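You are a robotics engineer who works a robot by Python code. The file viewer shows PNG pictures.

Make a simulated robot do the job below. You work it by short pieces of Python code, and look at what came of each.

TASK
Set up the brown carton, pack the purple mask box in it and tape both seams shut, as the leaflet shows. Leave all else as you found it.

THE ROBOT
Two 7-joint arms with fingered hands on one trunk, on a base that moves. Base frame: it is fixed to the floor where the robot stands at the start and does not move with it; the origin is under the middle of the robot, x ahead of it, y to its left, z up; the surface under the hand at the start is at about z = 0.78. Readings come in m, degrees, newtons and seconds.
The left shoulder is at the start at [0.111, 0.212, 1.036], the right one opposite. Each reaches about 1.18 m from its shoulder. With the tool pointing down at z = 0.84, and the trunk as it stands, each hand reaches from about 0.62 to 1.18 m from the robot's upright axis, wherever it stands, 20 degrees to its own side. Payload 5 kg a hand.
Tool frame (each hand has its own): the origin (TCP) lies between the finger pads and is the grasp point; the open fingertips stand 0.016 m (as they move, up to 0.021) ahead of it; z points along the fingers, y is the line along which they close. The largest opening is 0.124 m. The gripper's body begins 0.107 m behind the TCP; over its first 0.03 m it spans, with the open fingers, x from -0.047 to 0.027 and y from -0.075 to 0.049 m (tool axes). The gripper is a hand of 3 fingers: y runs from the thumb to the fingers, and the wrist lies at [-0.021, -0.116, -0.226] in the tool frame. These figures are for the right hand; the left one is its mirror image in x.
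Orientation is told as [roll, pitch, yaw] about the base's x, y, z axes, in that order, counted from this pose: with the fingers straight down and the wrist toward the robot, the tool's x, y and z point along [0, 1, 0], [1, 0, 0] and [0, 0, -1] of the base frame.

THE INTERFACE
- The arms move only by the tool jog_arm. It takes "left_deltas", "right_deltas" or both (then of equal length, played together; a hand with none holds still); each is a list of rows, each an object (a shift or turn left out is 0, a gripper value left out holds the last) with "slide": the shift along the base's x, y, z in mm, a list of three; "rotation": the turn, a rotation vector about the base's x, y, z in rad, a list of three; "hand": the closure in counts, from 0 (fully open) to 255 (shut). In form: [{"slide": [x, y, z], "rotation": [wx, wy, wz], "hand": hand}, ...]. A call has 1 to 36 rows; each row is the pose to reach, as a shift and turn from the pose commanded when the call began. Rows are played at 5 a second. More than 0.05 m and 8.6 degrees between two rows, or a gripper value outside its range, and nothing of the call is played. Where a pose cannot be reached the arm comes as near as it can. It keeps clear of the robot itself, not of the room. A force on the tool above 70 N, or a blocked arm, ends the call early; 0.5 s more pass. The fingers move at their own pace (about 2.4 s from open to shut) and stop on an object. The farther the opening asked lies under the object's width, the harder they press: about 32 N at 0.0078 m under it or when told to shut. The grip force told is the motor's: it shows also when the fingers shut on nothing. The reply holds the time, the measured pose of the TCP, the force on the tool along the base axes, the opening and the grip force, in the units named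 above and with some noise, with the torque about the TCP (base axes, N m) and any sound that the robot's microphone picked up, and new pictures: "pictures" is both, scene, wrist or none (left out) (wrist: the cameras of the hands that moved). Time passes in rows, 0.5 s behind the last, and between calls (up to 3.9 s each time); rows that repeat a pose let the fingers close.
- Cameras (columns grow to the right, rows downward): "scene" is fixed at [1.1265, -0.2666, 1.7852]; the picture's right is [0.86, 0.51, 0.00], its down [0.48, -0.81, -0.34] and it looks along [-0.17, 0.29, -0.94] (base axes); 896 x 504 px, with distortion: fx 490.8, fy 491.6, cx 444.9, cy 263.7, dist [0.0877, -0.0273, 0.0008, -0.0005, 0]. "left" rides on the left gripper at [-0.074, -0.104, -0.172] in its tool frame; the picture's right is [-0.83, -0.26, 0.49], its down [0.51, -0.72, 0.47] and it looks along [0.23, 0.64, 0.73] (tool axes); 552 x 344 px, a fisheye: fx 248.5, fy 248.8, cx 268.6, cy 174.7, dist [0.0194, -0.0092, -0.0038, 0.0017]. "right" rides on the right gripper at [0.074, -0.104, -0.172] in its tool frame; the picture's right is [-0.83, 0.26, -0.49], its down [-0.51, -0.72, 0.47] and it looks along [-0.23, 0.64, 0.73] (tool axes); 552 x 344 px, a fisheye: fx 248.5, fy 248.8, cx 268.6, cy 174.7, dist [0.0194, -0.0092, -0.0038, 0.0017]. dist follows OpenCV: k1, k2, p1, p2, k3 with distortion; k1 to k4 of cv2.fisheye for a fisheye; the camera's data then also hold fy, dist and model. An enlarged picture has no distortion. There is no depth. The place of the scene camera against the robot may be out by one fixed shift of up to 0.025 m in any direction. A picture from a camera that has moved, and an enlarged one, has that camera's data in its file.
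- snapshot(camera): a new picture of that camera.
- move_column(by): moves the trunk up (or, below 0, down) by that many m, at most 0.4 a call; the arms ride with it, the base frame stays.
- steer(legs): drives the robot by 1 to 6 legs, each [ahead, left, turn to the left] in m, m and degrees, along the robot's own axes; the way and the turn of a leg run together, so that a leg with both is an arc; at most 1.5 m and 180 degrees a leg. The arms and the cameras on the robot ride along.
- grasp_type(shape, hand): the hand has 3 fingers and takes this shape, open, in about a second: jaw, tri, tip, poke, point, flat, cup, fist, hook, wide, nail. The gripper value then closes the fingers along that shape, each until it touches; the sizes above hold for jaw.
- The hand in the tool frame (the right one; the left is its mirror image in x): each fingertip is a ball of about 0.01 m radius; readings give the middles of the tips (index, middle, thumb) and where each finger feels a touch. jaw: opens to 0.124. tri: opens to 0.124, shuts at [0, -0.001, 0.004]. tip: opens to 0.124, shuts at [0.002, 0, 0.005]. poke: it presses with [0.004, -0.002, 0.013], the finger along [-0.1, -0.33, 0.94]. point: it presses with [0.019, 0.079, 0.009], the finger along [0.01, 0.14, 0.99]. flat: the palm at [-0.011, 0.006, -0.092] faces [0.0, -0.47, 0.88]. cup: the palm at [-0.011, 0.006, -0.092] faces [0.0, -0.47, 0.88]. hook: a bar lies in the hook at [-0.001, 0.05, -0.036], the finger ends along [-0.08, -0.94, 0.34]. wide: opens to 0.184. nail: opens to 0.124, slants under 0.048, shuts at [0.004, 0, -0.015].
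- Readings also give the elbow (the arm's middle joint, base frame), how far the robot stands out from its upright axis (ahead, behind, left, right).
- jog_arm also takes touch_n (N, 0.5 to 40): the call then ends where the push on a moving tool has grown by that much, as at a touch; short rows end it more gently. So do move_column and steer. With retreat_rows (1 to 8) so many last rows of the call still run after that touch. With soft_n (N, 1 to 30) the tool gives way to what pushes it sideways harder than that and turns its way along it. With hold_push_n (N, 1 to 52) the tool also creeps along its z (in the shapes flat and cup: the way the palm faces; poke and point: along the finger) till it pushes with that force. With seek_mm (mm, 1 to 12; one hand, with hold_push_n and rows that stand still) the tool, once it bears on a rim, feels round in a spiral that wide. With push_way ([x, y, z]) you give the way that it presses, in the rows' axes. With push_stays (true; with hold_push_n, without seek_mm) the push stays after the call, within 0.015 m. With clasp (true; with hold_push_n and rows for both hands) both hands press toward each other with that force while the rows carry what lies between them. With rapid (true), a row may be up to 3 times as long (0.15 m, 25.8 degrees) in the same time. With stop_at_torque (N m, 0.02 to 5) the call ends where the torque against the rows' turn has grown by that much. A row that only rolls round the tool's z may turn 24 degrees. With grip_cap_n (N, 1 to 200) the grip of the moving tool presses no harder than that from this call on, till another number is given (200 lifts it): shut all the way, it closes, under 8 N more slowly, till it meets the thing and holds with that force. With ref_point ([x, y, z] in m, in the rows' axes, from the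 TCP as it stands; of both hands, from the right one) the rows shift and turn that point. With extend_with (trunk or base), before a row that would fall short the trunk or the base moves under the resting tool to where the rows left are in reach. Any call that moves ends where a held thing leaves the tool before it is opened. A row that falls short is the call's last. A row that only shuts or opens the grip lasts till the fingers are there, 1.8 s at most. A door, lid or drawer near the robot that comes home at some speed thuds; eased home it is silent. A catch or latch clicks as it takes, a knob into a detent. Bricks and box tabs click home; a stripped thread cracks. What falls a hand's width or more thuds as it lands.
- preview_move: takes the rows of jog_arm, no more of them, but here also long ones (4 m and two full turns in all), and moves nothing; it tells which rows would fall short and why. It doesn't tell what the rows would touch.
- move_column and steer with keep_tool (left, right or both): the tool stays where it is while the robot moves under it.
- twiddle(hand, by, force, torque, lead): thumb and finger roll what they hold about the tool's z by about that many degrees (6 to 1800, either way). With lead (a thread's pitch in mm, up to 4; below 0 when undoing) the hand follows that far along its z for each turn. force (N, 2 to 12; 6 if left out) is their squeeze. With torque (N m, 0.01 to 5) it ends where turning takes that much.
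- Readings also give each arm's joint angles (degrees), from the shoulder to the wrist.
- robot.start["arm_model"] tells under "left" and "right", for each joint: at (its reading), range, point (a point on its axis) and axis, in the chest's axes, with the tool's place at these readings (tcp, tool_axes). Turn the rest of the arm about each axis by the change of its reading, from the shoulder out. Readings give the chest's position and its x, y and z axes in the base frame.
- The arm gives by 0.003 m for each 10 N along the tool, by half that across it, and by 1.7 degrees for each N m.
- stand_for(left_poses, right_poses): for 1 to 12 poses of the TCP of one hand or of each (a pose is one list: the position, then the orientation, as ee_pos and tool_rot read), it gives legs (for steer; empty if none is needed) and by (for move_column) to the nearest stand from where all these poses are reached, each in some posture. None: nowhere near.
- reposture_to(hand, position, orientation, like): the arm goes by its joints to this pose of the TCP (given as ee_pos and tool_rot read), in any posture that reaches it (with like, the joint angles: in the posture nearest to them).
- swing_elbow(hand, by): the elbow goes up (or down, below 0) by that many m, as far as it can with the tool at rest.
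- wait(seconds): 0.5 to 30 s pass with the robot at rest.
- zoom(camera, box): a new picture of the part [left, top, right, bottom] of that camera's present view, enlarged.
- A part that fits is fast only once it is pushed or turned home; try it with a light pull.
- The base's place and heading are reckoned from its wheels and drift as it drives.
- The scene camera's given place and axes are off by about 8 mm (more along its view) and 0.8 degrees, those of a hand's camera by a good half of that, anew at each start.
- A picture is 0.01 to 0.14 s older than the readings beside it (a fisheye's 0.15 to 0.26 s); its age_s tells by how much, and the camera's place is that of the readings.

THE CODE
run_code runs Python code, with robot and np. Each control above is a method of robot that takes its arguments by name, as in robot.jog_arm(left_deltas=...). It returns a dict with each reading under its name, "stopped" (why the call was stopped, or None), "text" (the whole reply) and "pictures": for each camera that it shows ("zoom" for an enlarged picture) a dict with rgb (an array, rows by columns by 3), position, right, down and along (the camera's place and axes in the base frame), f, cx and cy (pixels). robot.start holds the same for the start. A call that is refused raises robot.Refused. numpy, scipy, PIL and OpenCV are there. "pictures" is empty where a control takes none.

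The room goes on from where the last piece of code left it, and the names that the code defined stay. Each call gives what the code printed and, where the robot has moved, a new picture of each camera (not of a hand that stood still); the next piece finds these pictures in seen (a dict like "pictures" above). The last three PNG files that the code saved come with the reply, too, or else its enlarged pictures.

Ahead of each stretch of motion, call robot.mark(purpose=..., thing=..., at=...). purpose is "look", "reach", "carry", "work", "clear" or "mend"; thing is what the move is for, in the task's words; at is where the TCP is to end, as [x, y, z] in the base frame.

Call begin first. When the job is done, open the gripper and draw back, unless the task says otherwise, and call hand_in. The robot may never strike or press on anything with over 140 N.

Request:
begin()

```text
The code runs in /workdir/runs/start0.
clock: 0.0
left_ee_pos: [0.7083, 0.313, 0.9848]
left_tool_rot: [0.0, 0.1, 0.0]
left_ft_force: [0.8, 0.6, -0.4]
left_ft_torque: [0.01, 0.01, -0.01]
left_finger_gap: 0.1237
left_gripper_force: 0.1
left_shape: jaw
left_fingertips: [[-0.0092, 0.0711, 0.0036], [0.0158, 0.0706, 0.0053], [0.0, -0.0716, 0.0017]]
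left_joint angles: [94.9, 48.5, -19.6, 119.4, 56.7, -111.8, 37.2]
left_elbow: [0.3999, 0.5634, 0.8811]
right_ee_pos: [0.6646, -0.2768, 0.9607]
right_tool_rot: [0.0, 0.0, 0.0]
right_ft_force: [0.1, -0.2, 0.0]
right_ft_torque: [-0.01, 0.01, -0.01]
right_finger_gap: 0.1238
right_gripper_force: 0.1
right_shape: jaw
right_fingertips: [[0.0088, 0.0706, 0.0041], [-0.0165, 0.0724, 0.005], [0.0, -0.0731, 0.0022]]
right_joint angles: [100.0, 58.5, -32.7, 127.9, -115.6, 103.6, -129.8]
right_elbow: [0.3583, -0.6099, 0.9383]
trunk travel left (down, up): [-0.225, 0.338]
robot x, y, heading: [-0.0006, 0.0031, -0.2]
stands out: [0.804, 0.302, 0.659, 0.705]
chest position: [0.0951, -0.0008, 1.0487]
chest axes: [[0.7808, 0.0, -0.6248], [0.0, 1.0, 0.0], [0.6248, 0.0, 0.7808]]
at 0 s; pictures: scene, right, left
```

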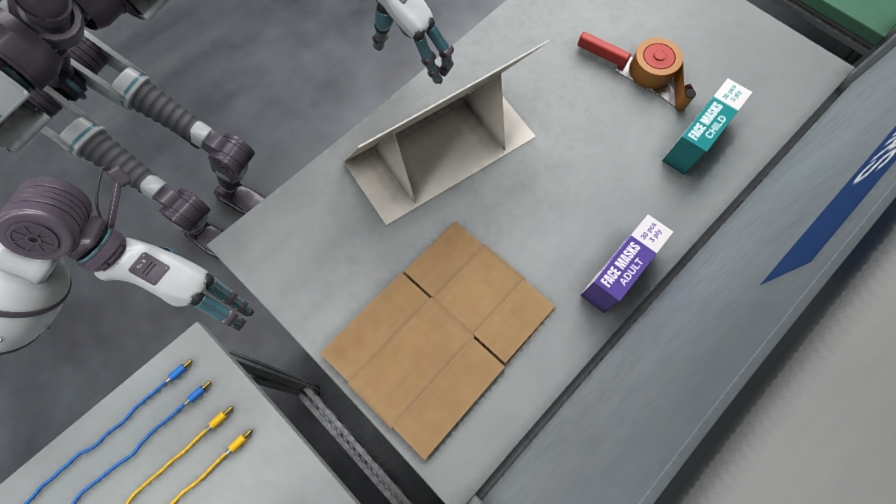

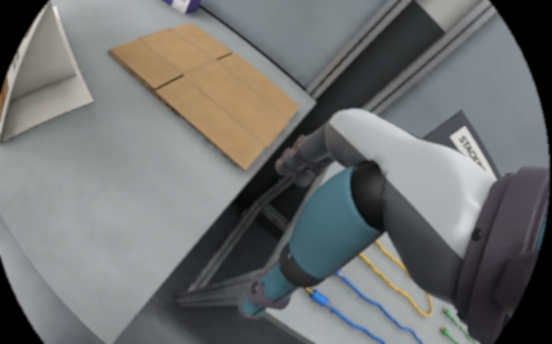

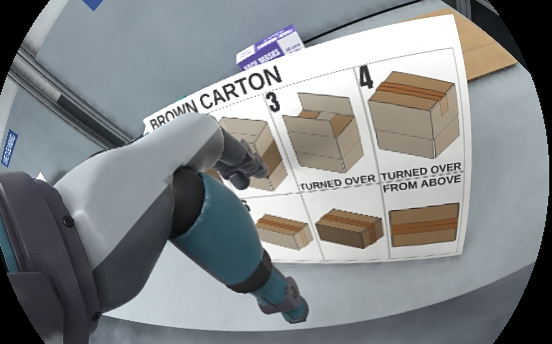

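```python
print(robot.start.keys())
print(robot.start['arm_model'])
for k,v in robot.start['pictures'].items():
    print(k,{a:b for a,b in v.items() if a!='rgb'})
r=robot.zoom(camera='left',box=[130,0,480,280])
print(r['text'])
```

```text
dict_keys(['stopped', 'text', 'clock', 'left_ee_pos', 'left_tool_rot', 'left_ft_force', 'left_ft_torque', 'left_finger_gap', 'left_gripper_force', 'left_shape', 'left_fingertips', 'left_joint angles', 'left_elbow', 'right_ee_pos', 'right_tool_rot', 'right_ft_force', 'right_ft_torque', 'right_finger_gap', 'right_gripper_force', 'right_shape', 'right_fingertips', 'right_joint angles', 'right_elbow', 'trunk travel left (down, up)', 'robot x, y, heading', 'stands out', 'chest position', 'chest axes', 'pictures', 'arm_model'])
{'left': {'at': [94.9, 48.46, -19.6, 119.38, 56.75, -111.79, 37.18], 'range': [[-66.0, 170.0], [-23.0, 147.0], [-147.0, 147.0], [2.0, 144.0], [-164.0, 164.0], [-115.0, 115.0], [-172.0, 172.0]], 'point': [[0.02, 0.1279, 0.0], [0.02, 0.2117, 0.0], [0.1148, 0.3192, 0.0081], [0.3422, 0.5618, 0.0616], [0.3409, 0.5021, 0.1945], [0.288, 0.3336, 0.4374], [0.3413, 0.3336, 0.4238]], 'axis': [[0.0, -1.0, 0.0], [-0.0854, 0.0, 0.9963], [-0.6607, -0.7485, -0.0566], [0.7312, -0.6247, -0.274], [0.1762, 0.5611, -0.8088], [-0.1501, -0.7967, -0.5854], [-0.9687, 0.0002, 0.2481]], 'slides': [False, False, False, False, False, False, False], 'tcp': [0.5192, 0.3122, 0.3335], 'tool_axes': [[0.0003, 1.0, 0.0], [0.7812, -0.0002, 0.6243], [0.6243, -0.0001, -0.7812]]}, 'right': {'at': [100.03, 58.48, -32.7, 127.89, -115.65, 103.59, -129.84], 'range': [[-66.0, 170.0], [-23.0, 147.0], [-147.0, 147.0], [2.0, 144.0], [-164.0, 164.0], [-115.0, 115.0], [-172.0, 172.0]], 'point': [[0.02, -0.128, 0.0], [0.02, -0.2117, 0.0], [0.0939, -0.3341, 0.0131],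 [0.2773, -0.6094, 0.0762], [0.2882, -0.5218, 0.1923], [0.2661, -0.2977, 0.3909], [0.3193, -0.2977, 0.3773]], 'axis': [[0.0, -1.0, 0.0], [0.1741, 0.0, -0.9847], [0.5148, -0.8524, 0.091], [-0.8004, -0.44, 0.4071], [-0.0739, 0.7464, 0.6613], [-0.1898, 0.6405, -0.7441], [0.969, 0.0, -0.2471]], 'slides': [False, False, False, False, False, False, False], 'tcp': [0.4974, -0.2764, 0.2872], 'tool_axes': [[-0.0001, 1.0, -0.0002], [0.7805, 0.0002, 0.6251], [0.6251, -0.0001, -0.7805]]}}
scene {'position': array([ 1.1265, -0.2666,  1.7852]), 'right': array([0.8612, 0.5082, 0.    ]), 'down': array([ 0.4786, -0.8111, -0.3363]), 'along': array([-0.1709,  0.2896, -0.9418]), 'f': 490.8, 'cx': 444.9, 'cy': 263.7, 'fy': 491.6, 'dist': array([ 0.0877, -0.0273,  0.0008, -0.0005,  0.    ]), 'model': 'radial', 'age_s': 0.097}
right {'position': array([ 0.5598, -0.2028,  1.1338]), 'right': array([ 0.2607, -0.8305,  0.4922]), 'down': array([-0.7206, -0.5067, -0.4733]), 'along': array([ 0.6425, -0.2312, -0.7305]), 'f': 248.5, 'cx': 268.6, 'cy': 174.7, 'fy': 248.8, 'dist': array([ 0.0194, -0.0092, -0.0038,  0.0017]), 'model': 'fisheye', 'age_s': 0.182}
left {'position': array([0.6062, 0.2379, 1.1566]), 'right': array([-0.2626, -0.8302, -0.4917]), 'down': array([-0.7219,  0.5072, -0.4707]), 'along': array([ 0.6402,  0.2315, -0.7326]), 'f': 248.5, 'cx': 268.6, 'cy': 174.7, 'fy': 248.8, 'dist': array([ 0.0194, -0.0092, -0.0038,  0.0017]), 'model': 'fisheye', 'age_s': 0.225}
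0.98 times; it has an f, cx and cy of its own
at 0 s; pictures: 002_zoom.png
```

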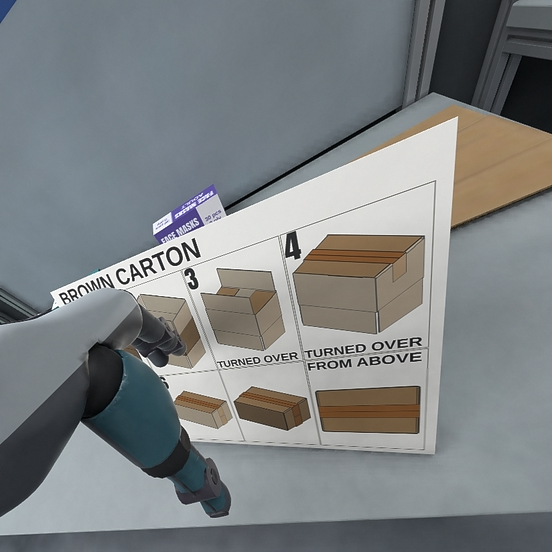

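```python
from PIL import Image
import cv2
def Z(cam,box,name=None):
    r=robot.zoom(camera=cam,box=box)
    p=r['pictures']['zoom']
    if name: Image.fromarray(p['rgb']).save(name)
    return p
a=Z('left',[350,50,480,190],'a.png')
b=Z('left',[260,70,390,200],'b.png')
c=Z('left',[240,170,480,270],'c.png')
```

```text
at 0 s; pictures: a.png, b.png, c.png
```

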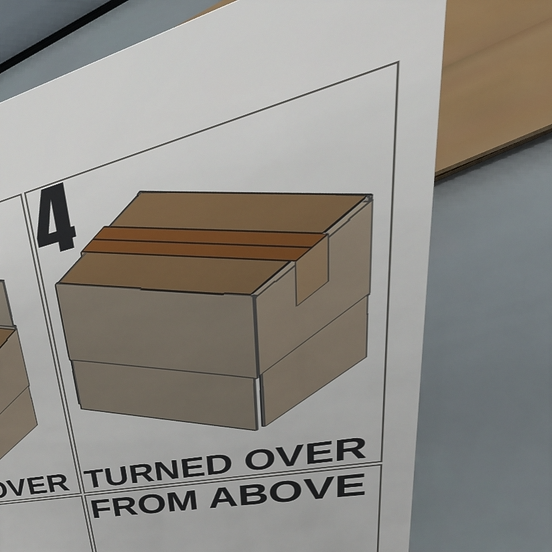

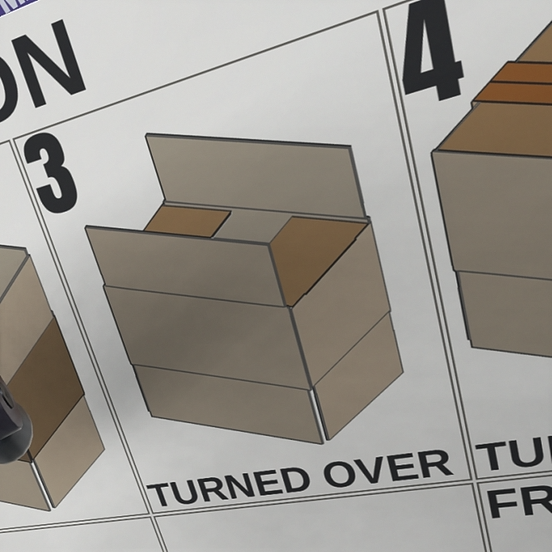

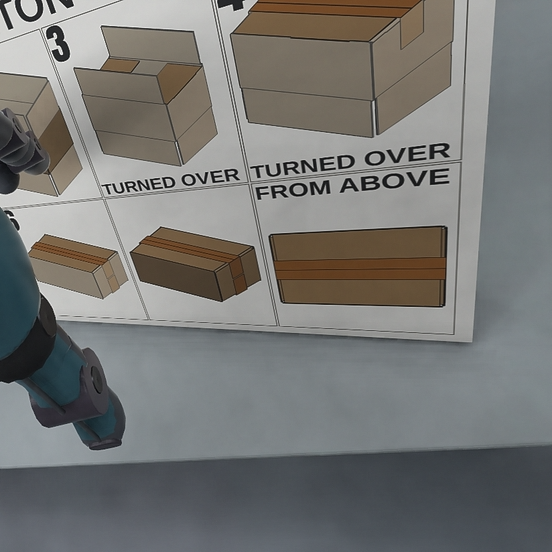

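```python
a=Z('scene',[300,200,580,480],'a.png')
b=Z('scene',[560,10,760,180],'b.png')
c=Z('scene',[540,180,700,330],'c.png')
for p in (a,b,c): print({k:v for k,v in p.items() if k!='rgb'}, p['rgb'].shape)
Za,Zb,Zc=a,b,c
```

```text
{'position': array([ 1.1265, -0.2666,  1.7852]), 'right': array([0.8612, 0.5082, 0.    ]), 'down': array([ 0.4786, -0.8111, -0.3363]), 'along': array([-0.1709,  0.2896, -0.9418]), 'f': 899.4, 'cx': 456.6, 'cy': 116.3, 'age_s': 0.097} (506, 896, 3)
{'position': array([ 1.1265, -0.2666,  1.7852]), 'right': array([0.8612, 0.5082, 0.    ]), 'down': array([ 0.4786, -0.8111, -0.3363]), 'along': array([-0.1709,  0.2896, -0.9418]), 'f': 1491.3, 'cx': -187.5, 'cy': 752.4, 'age_s': 0.097} (506, 896, 3)
{'position': array([ 1.1265, -0.2666,  1.7852]), 'right': array([0.8612, 0.5082, 0.    ]), 'down': array([ 0.4786, -0.8111, -0.3363]), 'along': array([-0.1709,  0.2896, -0.9418]), 'f': 1665.5, 'cx': -137.1, 'cy': 282.0, 'age_s': 0.097} (506, 896, 3)
at 0 s; pictures: a.png, b.png, c.png
```

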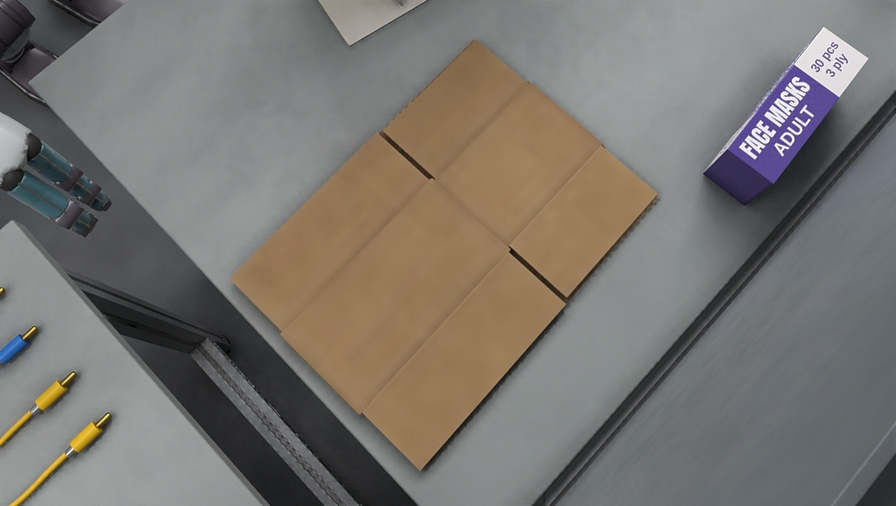

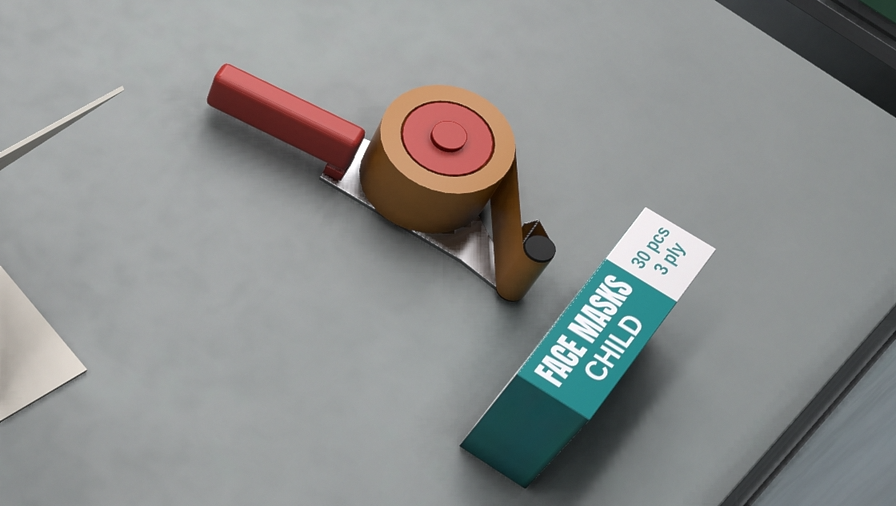

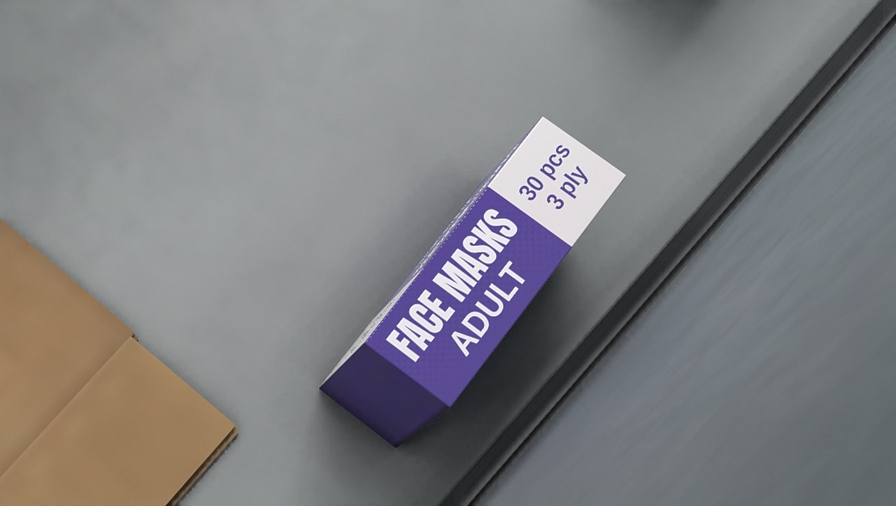

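```python
import numpy as np
from scipy.spatial.transform import Rotation as Rot
np.set_printoptions(precision=4,suppress=True,linewidth=160)
def ray(p,u,v):
    f=p['f'];fy=p.get('fy',f)
    model=p.get('model')
    if model=='radial':
        K=np.array([[f,0,p['cx']],[0,fy,p['cy']],[0,0,1]])
        x,y=cv2.undistortPoints(np.array([[[u,v]]],float),K,np.array(p['dist']))[0,0]
        d=np.array([x,y,1.])
    elif model=='fisheye':
        xd=(u-p['cx'])/f;yd=(v-p['cy'])/fy
        td=np.hypot(xd,yd);k=p['dist'];t=td
        for i in range(20):
            t=td/(1+k[0]*t**2+k[1]*t**4+k[2]*t**6+k[3]*t**8)
        d=np.array([np.sin(t)*xd/max(td,1e-9),np.sin(t)*yd/max(td,1e-9),np.cos(t)])
    else:
        d=np.array([(u-p['cx'])/f,(v-p['cy'])/fy,1.])
    w=d[0]*np.array(p['right'])+d[1]*np.array(p['down'])+d[2]*np.array(p['along'])
    return np.array(p['position']),w/np.linalg.norm(w)
def onz(p,u,v,z):
    o,d=ray(p,u,v);return o+d*(z-o[2])/d[2]
def onplane(p,u,v,pt,n):
    o,d=ray(p,u,v);n=np.array(n,float);return o+d*((np.array(pt)-o)@n)/(d@n)
def proj(p,X):
    X=np.array(X,float)-np.array(p['position'])
    c=np.array([X@p['right'],X@p['down'],X@p['along']])
    f=p['f'];fy=p.get('fy',f);model=p.get('model')
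    if model=='radial':
        x,y=c[0]/c[2],c[1]/c[2];k=p['dist'];r2=x*x+y*y
        s=1+k[0]*r2+k[1]*r2**2+k[4]*r2**3
        xd=x*s+2*k[2]*x*y+k[3]*(r2+2*x*x);yd=y*s+k[2]*(r2+2*y*y)+2*k[3]*x*y
    elif model=='fisheye':
        r=np.hypot(c[0],c[1]);t=np.arctan2(r,c[2]);k=p['dist']
        td=t*(1+k[0]*t**2+k[1]*t**4+k[2]*t**6+k[3]*t**8)
        xd=td*c[0]/max(r,1e-9);yd=td*c[1]/max(r,1e-9)
    else: xd,yd=c[0]/c[2],c[1]/c[2]
    return np.array([p['cx']+f*xd,p['cy']+fy*yd])
def tri(*obs):
    A=np.zeros((3,3));b=np.zeros(3)
    for p,u,v in obs:
        o,d=ray(p,u,v);M=np.eye(3)-np.outer(d,d);A+=M;b+=M@o
    X=np.linalg.solve(A,b)
    res=[]
    for p,u,v in obs:
        o,d=ray(p,u,v);res.append(np.linalg.norm(np.cross(X-o,d)))
    return X,np.array(res)
S0=robot.start['pictures']['scene'];R0=robot.start['pictures']['right'];L0=robot.start['pictures']['left']
pts={'A':(475,40),'B':(658,197),'C':(423,469),'D':(232,279),'s1o':(382,133),'s1i':(432,179),'s2i':(510,249),'s2o':(566,301),'c1':(528,83),'c2':(601,146),'c3':(281,333),'c4':(362,413)}
P={k:onz(Za,*v,0.787) for k,v in pts.items()}
for k,v in P.items():print(k,v)
for a_,b_ in [('A','B'),('B','C'),('C','D'),('D','A'),('c1','c2'),('c3','c4'),('s1i','s2i'),('c1','s1i'),('s1i','c3'),('c2','s2i'),('s2i','c4'),('A','c1'),('B','c2'),('D','c3'),('C','c4')]:
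    d=P[b_]-P[a_];print(a_,b_,round(np.linalg.norm(d),4),round(np.degrees(np.arctan2(d[1],d[0])),1))
print('table corners',[onz(S0,*q,0.78) for q in [(208,246),(447,503),(470,503),(850,67),(745,0),(510,0)]])
print('leaflet base',[onz(S0,*q,0.78) for q in [(345,163),(387,223),(535,135)]])
print('purple',[onz(Zc,*q,0.78) for q in [(320,389),(397,446)]])
for h in (0.86,0.87,0.88,0.89):print(h,[onz(Zc,*q,h) for q in [(366,343),(448,406),(625,176),(543,117)]])
print('teal',[onz(Zb,*q,0.78) for q in [(460,446),(526,487)]])
print('gun',[onz(Zb,*q,0.78) for q in [(321,178),(497,290),(512,300)]], [onz(Zb,*q,0.825) for q in [(225,66),(363,128)]], [onz(Zb,*q,0.84) for q in [(448,136),(540,248)]])
```

```text
A [0.9146 0.1365 0.787 ]
B [1.1931 0.0729 0.787 ]
C [ 1.1122 -0.3107  0.787 ]
D [ 0.8284 -0.2507  0.787 ]
s1o [ 0.8807 -0.0219  0.787 ]
s1i [ 0.9599 -0.04    0.787 ]
s2i [ 1.077  -0.0651  0.787 ]
s2o [ 1.1582 -0.0841  0.787 ]
c1 [0.9973 0.12   0.787 ]
c2 [1.1089 0.0942 0.787 ]
c3 [ 0.9082 -0.2715  0.787 ]
c4 [ 1.0283 -0.2964  0.787 ]
A B 0.2857 -12.9
B C 0.3921 -101.9
C D 0.29 168.1
D A 0.3967 77.5
c1 c2 0.1145 -13.1
c3 c4 0.1227 -11.7
s1i s2i 0.1198 -12.1
c1 s1i 0.1643 -103.2
s1i c3 0.2373 -102.6
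c2 s2i 0.1625 -101.3
s2i c4 0.2363 -101.9
A c1 0.0844 -11.2
B c2 0.0869 165.9
D c3 0.0824 -14.6
C c4 0.0851 170.3
table corners [array([ 0.4824, -0.1826,  0.78  ]), array([ 1.1824, -0.3536,  0.78  ]), array([ 1.2185, -0.3322,  0.78  ]), array([1.5267, 0.968 , 0.78  ]), array([1.2418, 1.0491, 0.78  ]), array([0.719 , 0.7597, 0.78  ])]
leaflet base [array([0.6174, 0.1385, 0.78  ]), array([0.7835, 0.0598, 0.78  ]), array([0.9637, 0.4309, 0.78  ])]
purple [array([1.2269, 0.1267, 0.78  ]), array([1.2836, 0.1177, 0.78  ])]
0.86 [array([1.23  , 0.1343, 0.86  ]), array([1.2866, 0.1236, 0.86  ]), array([1.3202, 0.3102, 0.86  ]), array([1.2623, 0.3215, 0.86  ])]
0.87 [array([1.2289, 0.1299, 0.87  ]), array([1.2848, 0.1194, 0.87  ]), array([1.3181, 0.3039, 0.87  ]), array([1.2608, 0.3151, 0.87  ])]
0.88 [array([1.2278, 0.1256, 0.88  ]), array([1.2831, 0.1152, 0.88  ]), array([1.316 , 0.2977, 0.88  ]), array([1.2594, 0.3088, 0.88  ])]
0.89 [array([1.2267, 0.1213, 0.89  ]), array([1.2814, 0.1109, 0.89  ]), array([1.3139, 0.2915, 0.89  ]), array([1.2579, 0.3024, 0.89  ])]
teal [array([1.2471, 0.5131, 0.78  ]), array([1.3043, 0.5051, 0.78  ])]
gun [array([1.0503, 0.6928, 0.78  ]), array([1.2177, 0.6628, 0.78  ]), array([1.2317, 0.6599, 0.78  ])] [array([0.9399, 0.7137, 0.825 ]), array([1.0625, 0.7126, 0.825 ])] [array([1.1245, 0.7241, 0.84  ]), array([1.2262, 0.6601, 0.84  ])]
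at 0 s; pictures: none, as the robot has not moved
```

```python
G1=Z('scene',[640,55,720,120],'a.png')
G2=Z('scene',[570,20,700,115],'b.png')
G3=Z('right',[95,15,315,180],'c.png')
for p in (G1,G2,G3): print({k:v for k,v in p.items() if k!='rgb'}, p['rgb'].shape)
```

```text
{'position': array([ 1.1265, -0.2666,  1.7852]), 'right': array([0.8612, 0.5082, 0.    ]), 'down': array([ 0.4786, -0.8111, -0.3363]), 'along': array([-0.1709,  0.2896, -0.9418]), 'f': 3887.7, 'cx': -1366.3, 'cy': 1611.9, 'age_s': 0.097} (506, 896, 3)
{'position': array([ 1.1265, -0.2666,  1.7852]), 'right': array([0.8612, 0.5082, 0.    ]), 'down': array([ 0.4786, -0.8111, -0.3363]), 'along': array([-0.1709,  0.2896, -0.9418]), 'f': 2663.4, 'cx': -559.1, 'cy': 1291.4, 'age_s': 0.097} (506, 896, 3)
{'position': array([ 0.5598, -0.2028,  1.1338]), 'right': array([ 0.2607, -0.8305,  0.4922]), 'down': array([-0.7206, -0.5067, -0.4733]), 'along': array([ 0.6425, -0.2312, -0.7305]), 'f': 449.4, 'cx': 453.6, 'cy': 478.6, 'age_s': 0.182} (552, 552, 3)
at 0 s; pictures: a.png, b.png, c.png
```

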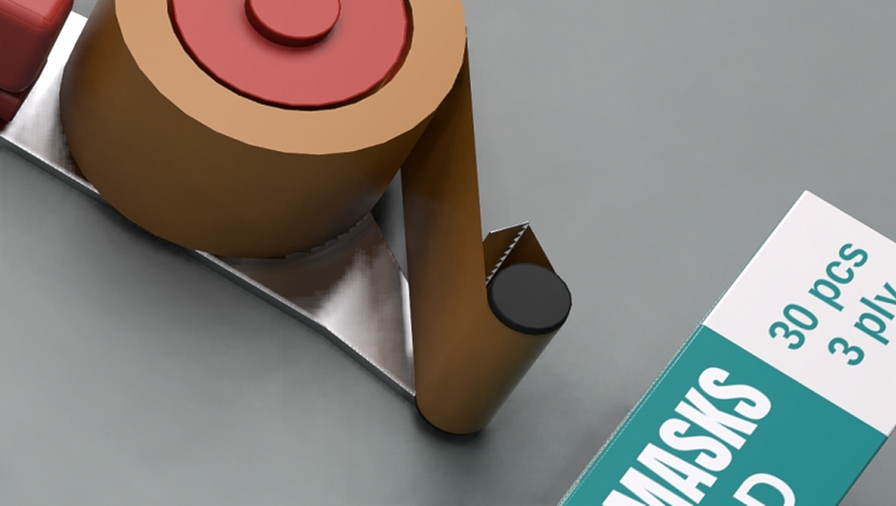

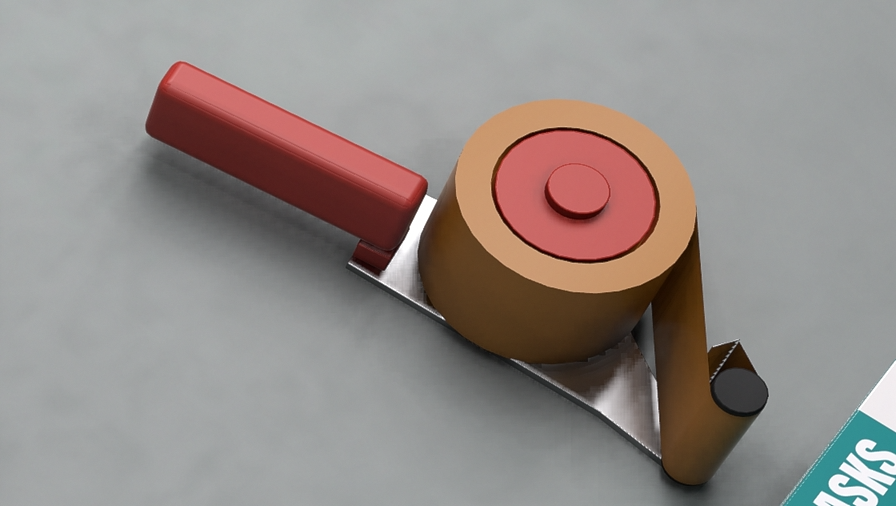

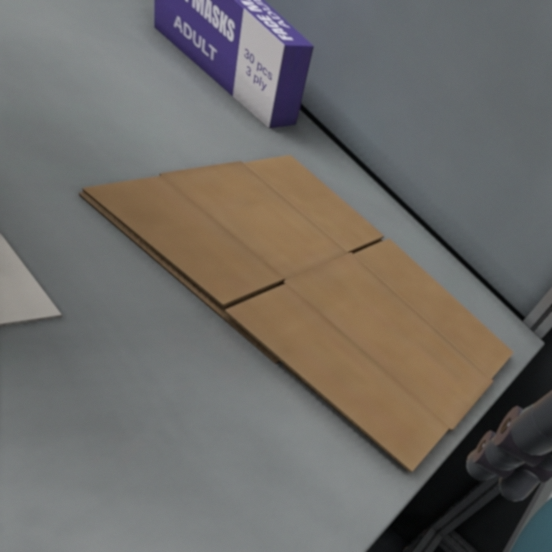

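```python
E1=Z('right',[105,40,185,110],'a.png')
E2=Z('right',[150,75,260,175],'b.png')
E3=Z('right',[220,80,320,180],'c.png')
```

```text
at 0 s; pictures: a.png, b.png, c.png
```

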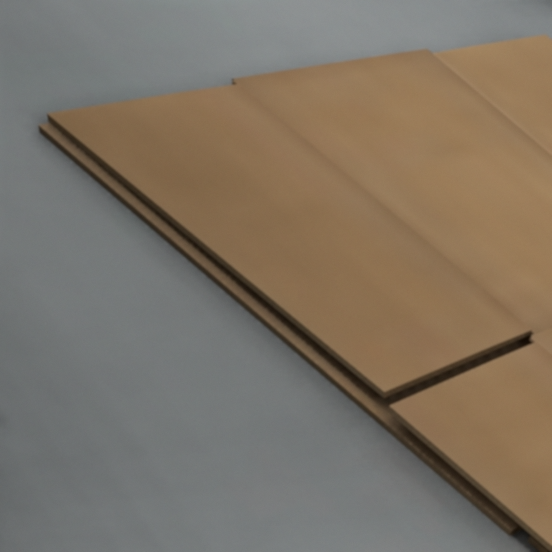

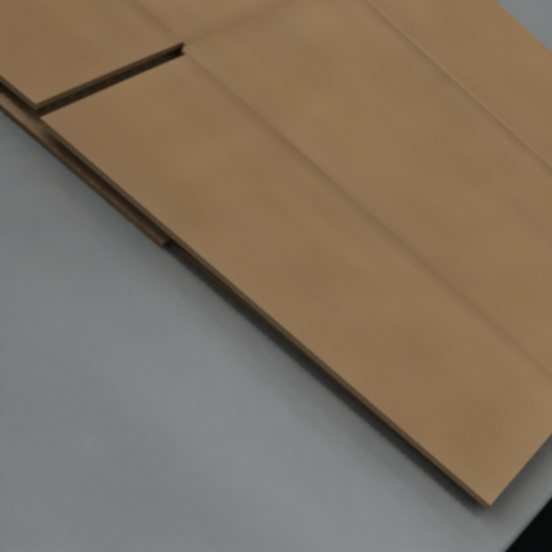

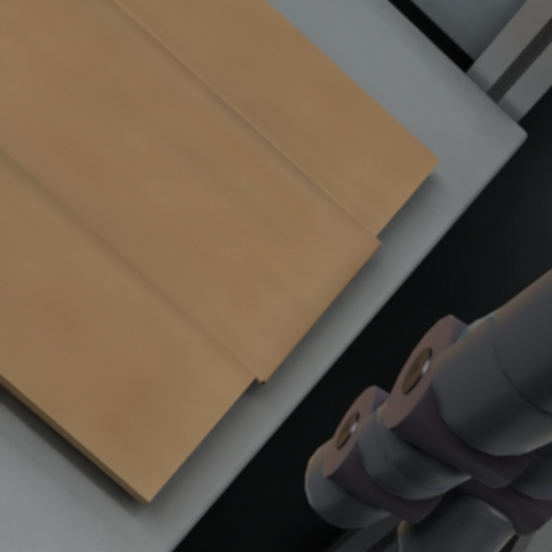

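```python
Rbase=np.array([[0,1,0],[1,0,0],[0,0,-1.]]).T
def rpy2R(rpy): return Rot.from_euler('xyz',rpy,degrees=True).as_matrix()@Rbase
def R2rpy(R): return Rot.from_matrix(R@Rbase.T).as_euler('xyz',degrees=True)
st=robot.start
def tips(r,h):
    R=rpy2R(r[h+'_tool_rot']);return np.array(r[h+'_ee_pos'])+np.array(r[h+'_fingertips'])@R.T
from PIL import ImageDraw
def draw(p,pts,name,lines=(),col=(255,0,0)):
    im=Image.fromarray(p['rgb']).copy();d=ImageDraw.Draw(im)
    for X in pts:
        u,v=proj(p,X);d.ellipse([u-3,v-3,u+3,v+3],outline=col)
    for a,b in lines:
        q=[tuple(proj(p,np.array(a)*(1-t)+np.array(b)*t)) for t in np.linspace(0,1,9)]
        d.line(q,fill=(0,255,0))
    im.save(name)
H1=Z('scene',[130,250,270,340]);H2=Z('scene',[350,0,480,90])
draw(H1,tips(st,'right'),'a.png');draw(H2,tips(st,'left'),'b.png')
print([proj(H1,x) for x in tips(st,'right')],[proj(H2,x) for x in tips(st,'left')])
H3=Z('scene',[330,25,560,235],'c.png')
```

```text
[array([694.9709, 383.0249]), array([648.2883, 457.732 ]), array([307.1507, 174.9025])] [array([593.4456, 459.7791]), array([629.2301, 411.4385]), array([257.1617, 267.8293])]
at 0 s; pictures: a.png, b.png, c.png
```

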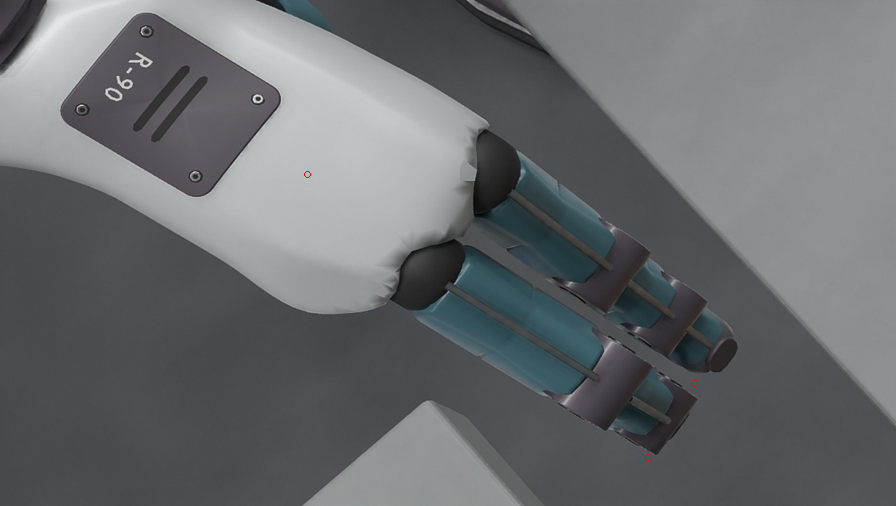

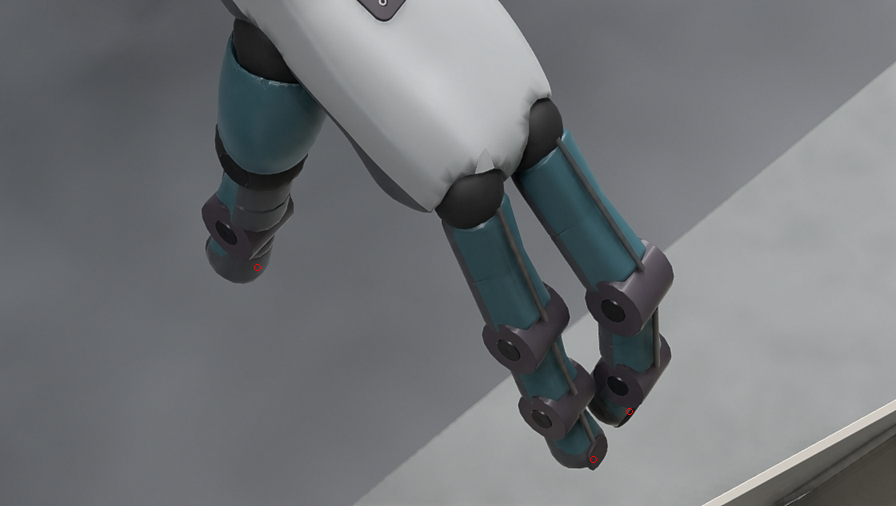

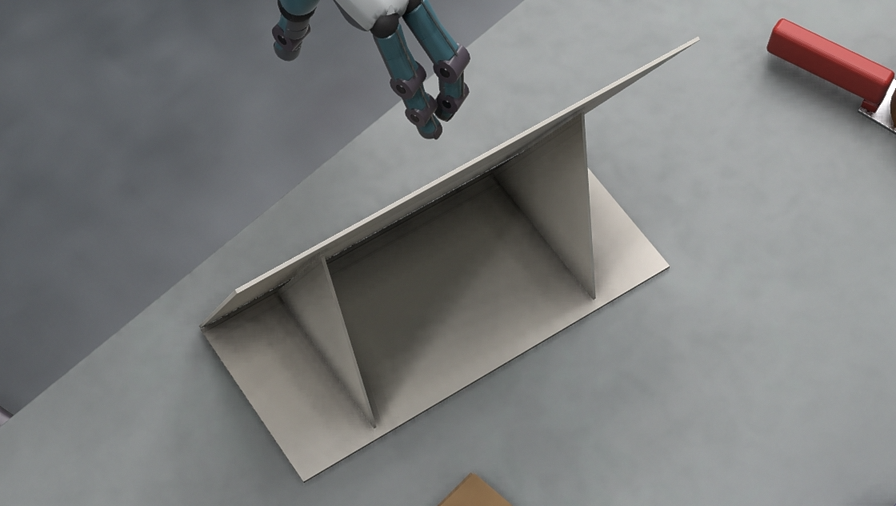

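```python
LZ=Z('left',[130,0,480,280])
from scipy.optimize import least_squares
def corr(p,x):
    q=dict(p);Rm=Rot.from_rotvec(x[3:6]).as_matrix()
    q['position']=np.array(p['position'])+x[:3]
    for k in ('right','down','along'):q[k]=Rm@np.array(p[k])
    return q
tl=tips(st,'left');tr=tips(st,'right')
known=[(H2,577,443,tl[0]),(H2,613,402,tl[1]),(H2,238,252,tl[2]),(H1,706,348,tr[0])]
pairs=[ # scene obs, hand obs
 ((Za,475,40),(E1,48,115),'A'),((Za,382,133),(E1,385,393),'s1o'),((Za,432,177),(E1,530,331),'s1i'),((Za,528,82),(E1,232,79),'c1'),
 ((Za,232,279),(E3,149,499),'D'),((Za,423,469),(E3,438,161),'C'),((Za,362,414),(E3,381,241),'c4'),((Za,280,334),(E3,264,381),'c3'),
 ((Za,658,195),(G3,289,156),'B'),((H3,304,481),(G3,61,315),'base corner'),
 ((Zc,448,406),(G3,313,46),'purple top far right'),((Zc,320,389),(G3,272,127),'purple bot near right'),((Zc,397,446),(G3,297,123),'purple bot far right'),
 ((H3,236,290),(LZ,458,117),'leaf top right'),((H3,201,327),(LZ,436,454),'leaf bot right'),((H3,697,38),(LZ,51,292),'leaf top left')]
def resid(x):
    r=[]
    for p,u,v,X in known:
        o,d=ray(corr(p,x),u,v);r+=list(np.cross(X-o,d)/0.002)
    for a,b,n in pairs:
        xb=x[6:12] if b[0]['position'][1]<0 else x[12:18]
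        X,e=tri((corr(a[0],x),a[1],a[2]),(corr(b[0],xb),b[1],b[2]));r.append(e[0]/0.0007)
        if n in('base corner','purple bot near right','purple bot far right','leaf bot right'): r.append((X[2]-x[18]-(0.003 if n=='base corner' else 0))/0.002)
        if n in ('A','c1','B'): r.append((X[2]-x[18]-0.007)/0.002)
        if n in ('D','C','c3','c4','s1o','s1i'): r.append((X[2]-x[18]-0.012)/0.003)
    r+=list(x[:3]/0.014)+list(x[3:6]/np.radians(0.6))
    for o in (6,12): r+=list(x[o:o+3]/0.003)+list(x[o+3:o+6]/np.radians(0.3))
    r.append((x[18]-0.78)/0.005)
    return np.array(r)
x0=np.zeros(19);x0[18]=0.78
sol=least_squares(resid,x0);XC=sol.x;print(XC, np.degrees(XC[3:6]),sol.cost)
for a,b,n in pairs:
    xb=XC[6:12] if b[0]['position'][1]<0 else XC[12:18]
    print(n,*tri((corr(a[0],XC),a[1],a[2]),(corr(b[0],xb),b[1],b[2])))
```

```text
[ 0.0035 -0.0055  0.0159 -0.0076 -0.0081 -0.0051 -0.002   0.004   0.0018  0.0005  0.005   0.0029 -0.0024  0.0017  0.0036  0.0016 -0.0017  0.003   0.7805] [-0.436  -0.4667 -0.295 ] 16.90788099875765
A [0.9264 0.1281 0.7881] [0.0004 0.0004]
s1o [ 0.8919 -0.0317  0.7927] [0.0006 0.0006]
s1i [ 0.9708 -0.0494  0.7948] [0.0004 0.0004]
c1 [1.0091 0.1128 0.7882] [0.0001 0.0001]
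D [ 0.8378 -0.2624  0.7926] [0.0002 0.0002]
C [ 1.1234 -0.3247  0.7893] [0.0003 0.0003]
c4 [ 1.0392 -0.3104  0.7908] [0.0002 0.0002]
c3 [ 0.9178 -0.2846  0.7931] [0.0004 0.0004]
B [1.2066 0.0691 0.7828] [0.0014 0.0014]
base corner [0.7963 0.0448 0.7828] [0.0011 0.0011]
purple top far right [1.2989 0.109  0.8779] [0.0003 0.0003]
purple bot near right [1.2418 0.1163 0.7837] [0.0006 0.0006]
purple bot far right [1.2993 0.1082 0.7822] [0.0001 0.0001]
leaf top right [0.7565 0.0681 1.0398] [0.0001 0.0001]
leaf bot right [0.623  0.1328 0.7804] [0.0002 0.0002]
leaf top left [0.9438 0.4423 1.0403] [0.0005 0.0005]
at 0 s; pictures: 018_zoom.png
```

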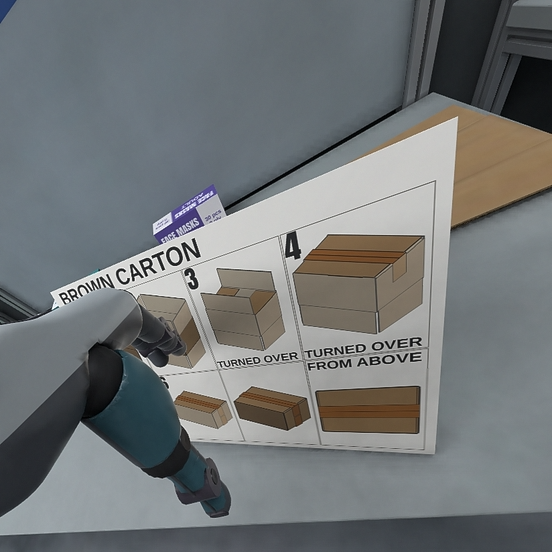

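```python
XS=XC[:6].copy()
def C(p): return corr(p,XS)
AM=st['arm_model']
def fk_chest(h,q):
    m=AM[h];R=np.eye(3);t=np.zeros(3);pts=[];axs=[]
    for i in range(7):
        p=R@np.array(m['point'][i])+t;a=R@np.array(m['axis'][i]);a/=np.linalg.norm(a)
        pts.append(p);axs.append(a)
        Ri=Rot.from_rotvec(a*np.radians(q[i]-m['at'][i])).as_matrix()
        R=Ri@R;t=Ri@(t-p)+p
    return R@np.array(m['tcp'])+t,R@np.array(m['tool_axes']).T,np.array(pts),np.array(axs)
def chest_of(r): return np.array(r['chest position']),np.array(r['chest axes']).T
def fk(h,q,ch):
    p,R,pts,axs=fk_chest(h,q);return ch[0]+ch[1]@p,ch[1]@R,ch[0]+pts@ch[1].T,axs@ch[1].T
for h in('left','right'):
    p,R,pts,axs=fk(h,st[h+'_joint angles'],chest_of(st));print(h,p,R2rpy(R),pts[[1,3,5]])
S=C(S0)
t0=onz(S,208,246,.7805);t1=onz(S,447,503,.7805);t2=onz(S,510,0,.7805)
print(t0,t1,t2,np.degrees(np.arctan2(*(t1-t0)[1::-1])),np.degrees(np.arctan2(*(t2-t0)[1::-1])))
print('edge',[onz(C(Za),*q,.7805) for q in[(30,84),(419,505),(533,505),(895,93)]])
print('neighbour',[onz(S,*q,.7805) for q in[(197,322),(362,503),(0,478)]])
print('feet',[onz(S,*q,0.05) for q in[(215,255),(265,197),(190,240),(218,195)]])
print('gun handle',[onz(C(G2),*q,z) for q,z in[((180,62),.827),((165,78),.827),((428,182),.827),((410,200),.827),((146,130),.797),((392,250),.797)]])
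print('gun plate',[onz(C(G2),*q,z) for q,z in[((349,263),.784),((426,195),.784),((600,410),.784),((661,457),.784)]])
for z in(.83,.835,.84):print(z,'roll',[onz(C(G2),*q,z) for q in[(577,195),(455,185),(696,207),(565,100),(590,293)]],'roller',[onz(C(G2),*q,z) for q in[(740,391),(712,388),(768,395),(738,341),(714,348)]])
print('roller bottom',[onz(C(G2),*q,.782) for q in[(662,462),(688,486)]])
```

```text
left [0.7088 0.3118 0.9848] [0.0332 0.0041 0.0641] [[0.1107 0.2109 1.0362]
 [0.4006 0.5612 0.8831]
 [0.5931 0.3329 1.2103]]
right [ 0.6626 -0.2772  0.9618] [ 0.0169  0.0452 -0.0063] [[ 0.1107 -0.2125  1.0362]
 [ 0.3591 -0.6103  0.9349]
 [ 0.5471 -0.2986  1.1874]]
[ 0.4885 -0.1917  0.7805] [ 1.1947 -0.3686  0.7805] [0.7343 0.753  0.7805] -14.063395902949225 75.41924005901487
edge [array([ 0.4876, -0.1917,  0.7805]), array([ 1.1378, -0.3571,  0.7805]), array([ 1.2407, -0.2971,  0.7805]), array([1.3995, 0.3281, 0.7805])]
neighbour [array([ 0.5771, -0.3346,  0.7805]), array([ 1.0585, -0.447 ,  0.7805]), array([ 0.4651, -0.7281,  0.7805])]
feet [array([ 0.0739, -0.1496,  0.05  ]), array([0.0857, 0.1361, 0.05  ]), array([-0.042 , -0.1482,  0.05  ]), array([-0.0722,  0.0517,  0.05  ])]
gun handle [array([0.9554, 0.7093, 0.827 ]), array([0.9534, 0.6974, 0.827 ]), array([1.0814, 0.704 , 0.827 ]), array([1.0784, 0.6906, 0.827 ]), array([0.9534, 0.6948, 0.797 ]), array([1.081 , 0.6898, 0.797 ])]
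gun plate [array([1.0661, 0.6852, 0.784 ]), array([1.0815, 0.7396, 0.784 ]), array([1.1985, 0.6679, 0.784 ]), array([1.2321, 0.6581, 0.784 ])]
0.83 roll [array([1.1424, 0.7283, 0.83  ]), array([1.0927, 0.7056, 0.83  ]), array([1.1911, 0.7493, 0.83  ]), array([1.1171, 0.7756, 0.83  ]), array([1.1679, 0.6812, 0.83  ])] roller [array([1.2445, 0.6657, 0.83  ]), array([1.2334, 0.661 , 0.83  ]), array([1.2559, 0.6699, 0.83  ]), array([1.2341, 0.6902, 0.83  ]), array([1.2263, 0.6813, 0.83  ])]
0.835 roll [array([1.1423, 0.7232, 0.835 ]), array([1.0929, 0.7006, 0.835 ]), array([1.1908, 0.744 , 0.835 ]), array([1.1172, 0.7702, 0.835 ]), array([1.1677, 0.6763, 0.835 ])] roller [array([1.2439, 0.6609, 0.835 ]), array([1.2328, 0.6562, 0.835 ]), array([1.2552, 0.6651, 0.835 ]), array([1.2336, 0.6852, 0.835 ]), array([1.2258, 0.6764, 0.835 ])]
0.84 roll [array([1.1423, 0.718 , 0.84  ]), array([1.0931, 0.6956, 0.84  ]), array([1.1905, 0.7387, 0.84  ]), array([1.1172, 0.7648, 0.84  ]), array([1.1675, 0.6714, 0.84  ])] roller [array([1.2433, 0.6561, 0.84  ]), array([1.2323, 0.6514, 0.84  ]), array([1.2546, 0.6602, 0.84  ]), array([1.233 , 0.6803, 0.84  ]), array([1.2253, 0.6715, 0.84  ])]
roller bottom [array([1.2337, 0.6576, 0.782 ]), array([1.2487, 0.6515, 0.782 ])]
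at 0 s; pictures: none, as the robot has not moved
```

```python
TA=np.radians(-14.3);T0=np.array([0.488,-0.1917,0.]);ZT=0.7805
U=np.array([np.cos(TA),np.sin(TA),0]);V=np.array([-np.sin(TA),np.cos(TA),0]);EZ=np.array([0,0,1.])
RT=np.array([U,V,EZ]).T
def T(u,v,z): return T0+u*U+v*V+z*EZ
def toT(p): return RT.T@(np.array(p)-T0)
def Rz(a): return Rot.from_euler('z',a,degrees=True).as_matrix()
def Rax(ax,a): ax=np.array(ax,float);return Rot.from_rotvec(ax/np.linalg.norm(ax)*np.radians(a)).as_matrix()
def Rzy(z,y):
    z=np.array(z,float);z/=np.linalg.norm(z);y=np.array(y,float);y=y-z*(y@z);y/=np.linalg.norm(y);return np.array([np.cross(y,z),y,z]).T
def ik(h,p,R,ch,q0,it=60,null=None):
    q=np.array(q0,float);rg=np.array(AM[h]['range'])
    for i in range(it):
        pp,RR,pts,axs=fk(h,q,ch)
        e=np.r_[p-pp,0.3*Rot.from_matrix(R@RR.T).as_rotvec()]
        if np.linalg.norm(e)<2e-4:break
        J=np.array([np.r_[np.cross(a,pp-o),0.3*a] for a,o in zip(axs,pts)]).T
        n=np.linalg.norm(e)
        if n>0.15:e=e*0.15/n
        dq=J.T@np.linalg.solve(J@J.T+1e-4*np.eye(6),e)
        q=np.clip(q+np.degrees(dq),rg[:,0],rg[:,1])
    pp,RR,pts,axs=fk(h,q,ch)
    return q,np.linalg.norm(np.r_[p-pp,0.3*Rot.from_matrix(R@RR.T).as_rotvec()]),pts
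def ik_all(h,p,R,ch,n=25,seed=0):
    rs=np.random.RandomState(seed);rg=np.array(AM[h]['range']);out=[]
    for i in range(n):
        q,e,pts=ik(h,p,R,ch,rg[:,0]+(rg[:,1]-rg[:,0])*rs.uniform(.15,.85,7))
        if e<1e-3: out.append((q,pts[3],pts[5]))
    return out
LB0=np.array([0.623,0.1328,ZT]);LT0=np.array([0.7565,0.0681,1.04]);LT1=np.array([0.9438,0.4423,1.04]);LB1=LB0+LT1-LT0
for n,x in dict(LB0=LB0,LT0=LT0,LT1=LT1,LB1=LB1,basec=[0.7963,0.0448,.78],A=[0.9264,0.1281,.788],B=onz(C(Za),658,195,.788),C=[1.1234,-0.3247,.79],D=[0.8378,-0.2624,.79],c1=[1.0091,0.1128,.788],c2=onz(C(Za),601,146,.788),c3=[0.9178,-0.2846,.79],c4=[1.0392,-0.3104,.79],pur=[1.2418,0.1163,.78],pur2=[1.2993,0.1082,.78],grip=[1.04,0.705,.81],nb=[0.5771,-0.3346,.78],nb2=[1.0585,-0.447,.78],wall=[1.2407,-0.2971,.78],robot=[0,0,0]).items():print(n,toT(x))
gp=np.array([1.045,0.705,0.805])
for al in (0,30):
    R=Rzy([np.sin(np.radians(al)),0,-np.cos(np.radians(al))],[0,-1,0])
    print(al,R2rpy(R),robot.stand_for(left_poses=[list(gp)+list(R2rpy(R))])['text'])
```

```text
LB0 [0.0507 0.3478 0.7805]
LT0 [0.196  0.3181 1.04  ]
LT1 [0.2851 0.7269 1.04  ]
LB1 [0.1397 0.7567 0.7805]
basec [0.2403 0.3053 0.78  ]
A [0.3458 0.4182 0.788 ]
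B [0.6326 0.4271 0.788 ]
C [0.6486 0.0281 0.79  ]
D [0.3564 0.0179 0.79  ]
c1 [0.4297 0.4238 0.788 ]
c2 [0.5462 0.4252 0.788 ]
c3 [0.4394 0.0161 0.79  ]
c4 [0.5634 0.0211 0.79  ]
pur [0.6544 0.4846 0.78  ]
pur2 [0.7121 0.491  0.78  ]
grip [0.3134 1.0053 0.81  ]
nb [ 0.1216 -0.1165  0.78  ]
nb2 [ 0.6159 -0.1065  0.78  ]
wall [0.7554 0.0838 0.78  ]
robot [-0.5202  0.0652  0.    ]
0 [  0.   0. -90.] legs: [[0.375, 0.15, 0.0]]
by: 0.0
30 [ 30.   0. -90.] legs: [[0.225, 0.225, 0.0]]
by: 0.0
at 0 s; pictures: scene
```

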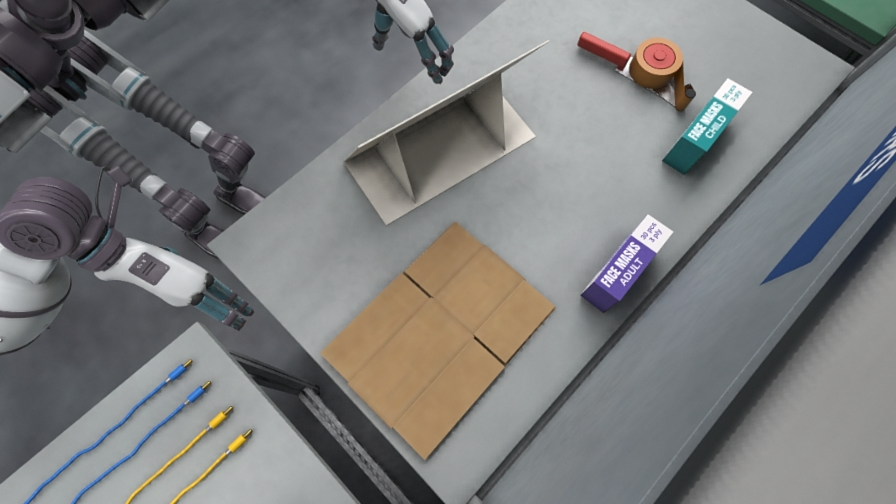

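```python
def show(r,keys=('clock','stopped','left_ee_pos','left_tool_rot','left_ft_force','left_finger_gap','left_elbow','left_joint angles','right_ee_pos','right_tool_rot','right_ft_force','right_finger_gap','right_elbow','right_joint angles','robot x, y, heading','chest position','chest axes','stands out')):
    for k in keys:
        if k in r: print(k,r[k])
robot.mark(purpose='reach',thing='brown carton',at=[1.07,0.11,0.80])
r=robot.move_column(by=0.28);print(r['text']);last=r
```

```text
clock: 4.0
left_ee_pos: [0.7086, 0.3116, 1.2619]
left_tool_rot: [-0.1, 0.3, 0.1]
left_ft_force: [0.8, -0.7, 0.1]
left_ft_torque: [0.04, -0.02, -0.04]
left_finger_gap: 0.1237
left_gripper_force: 0.0
left_shape: jaw
left_fingertips: [[-0.0092, 0.0711, 0.0036], [0.0158, 0.0706, 0.0053], [0.0, -0.0716, 0.0017]]
left_joint angles: [77.9, 44.7, -23.4, 110.3, 52.0, -108.3, 32.5]
left_elbow: [0.3628, 0.5375, 1.168]
right_ee_pos: [0.6629, -0.2778, 1.2398]
right_tool_rot: [-0.1, 0.4, 0.0]
right_ft_force: [-0.1, -0.4, 0.2]
right_ft_torque: [0.01, 0.01, 0.02]
right_finger_gap: 0.1237
right_gripper_force: 0.0
right_shape: jaw
right_fingertips: [[0.0088, 0.0706, 0.0041], [-0.0165, 0.0724, 0.005], [0.0, -0.0731, 0.0022]]
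right_joint angles: [89.8, 58.6, -46.8, 119.0, -116.2, 95.6, -131.5]
right_elbow: [0.3119, -0.6078, 1.2553]
trunk travel left (down, up): [-0.505, 0.058]
robot x, y, heading: [-0.0005, 0.0031, -0.2]
stands out: [0.805, 0.26, 0.635, 0.701]
chest position: [0.0282, 0.0006, 1.326]
chest axes: [[0.9473, 0.0, -0.3204], [0.0, 1.0, 0.0], [0.3204, 0.0, 0.9473]]
at 4 s; pictures: scene, right, left
```

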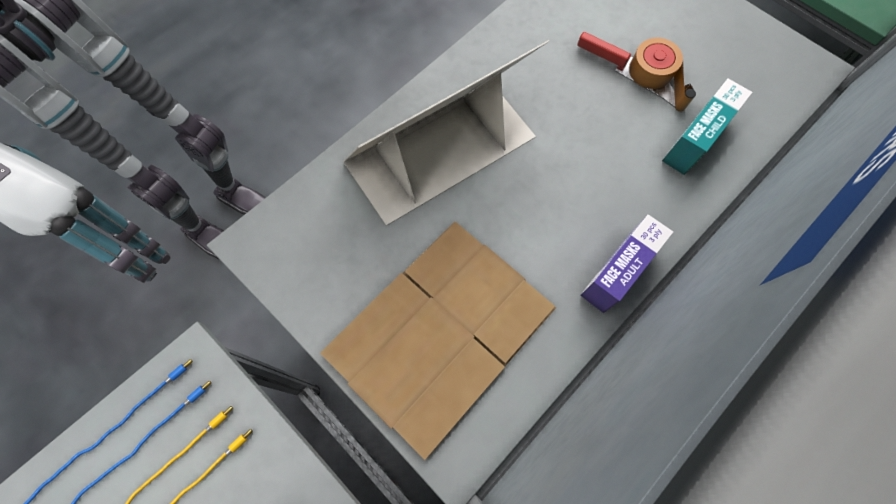

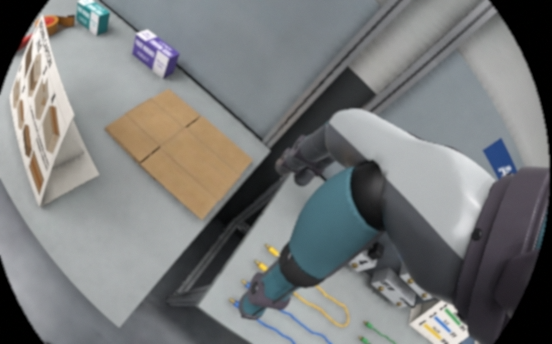

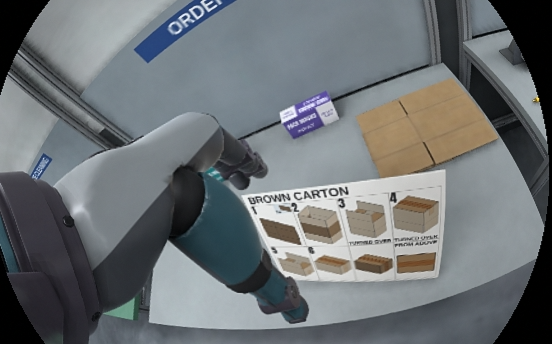

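```python
a=Z('left',[245,190,345,255],'a.png')
b=Z('left',[262,240,332,290],'b.png')
c=Z('left',[305,235,400,290],'c.png')
```

```text
at 4 s; pictures: a.png, b.png, c.png
```

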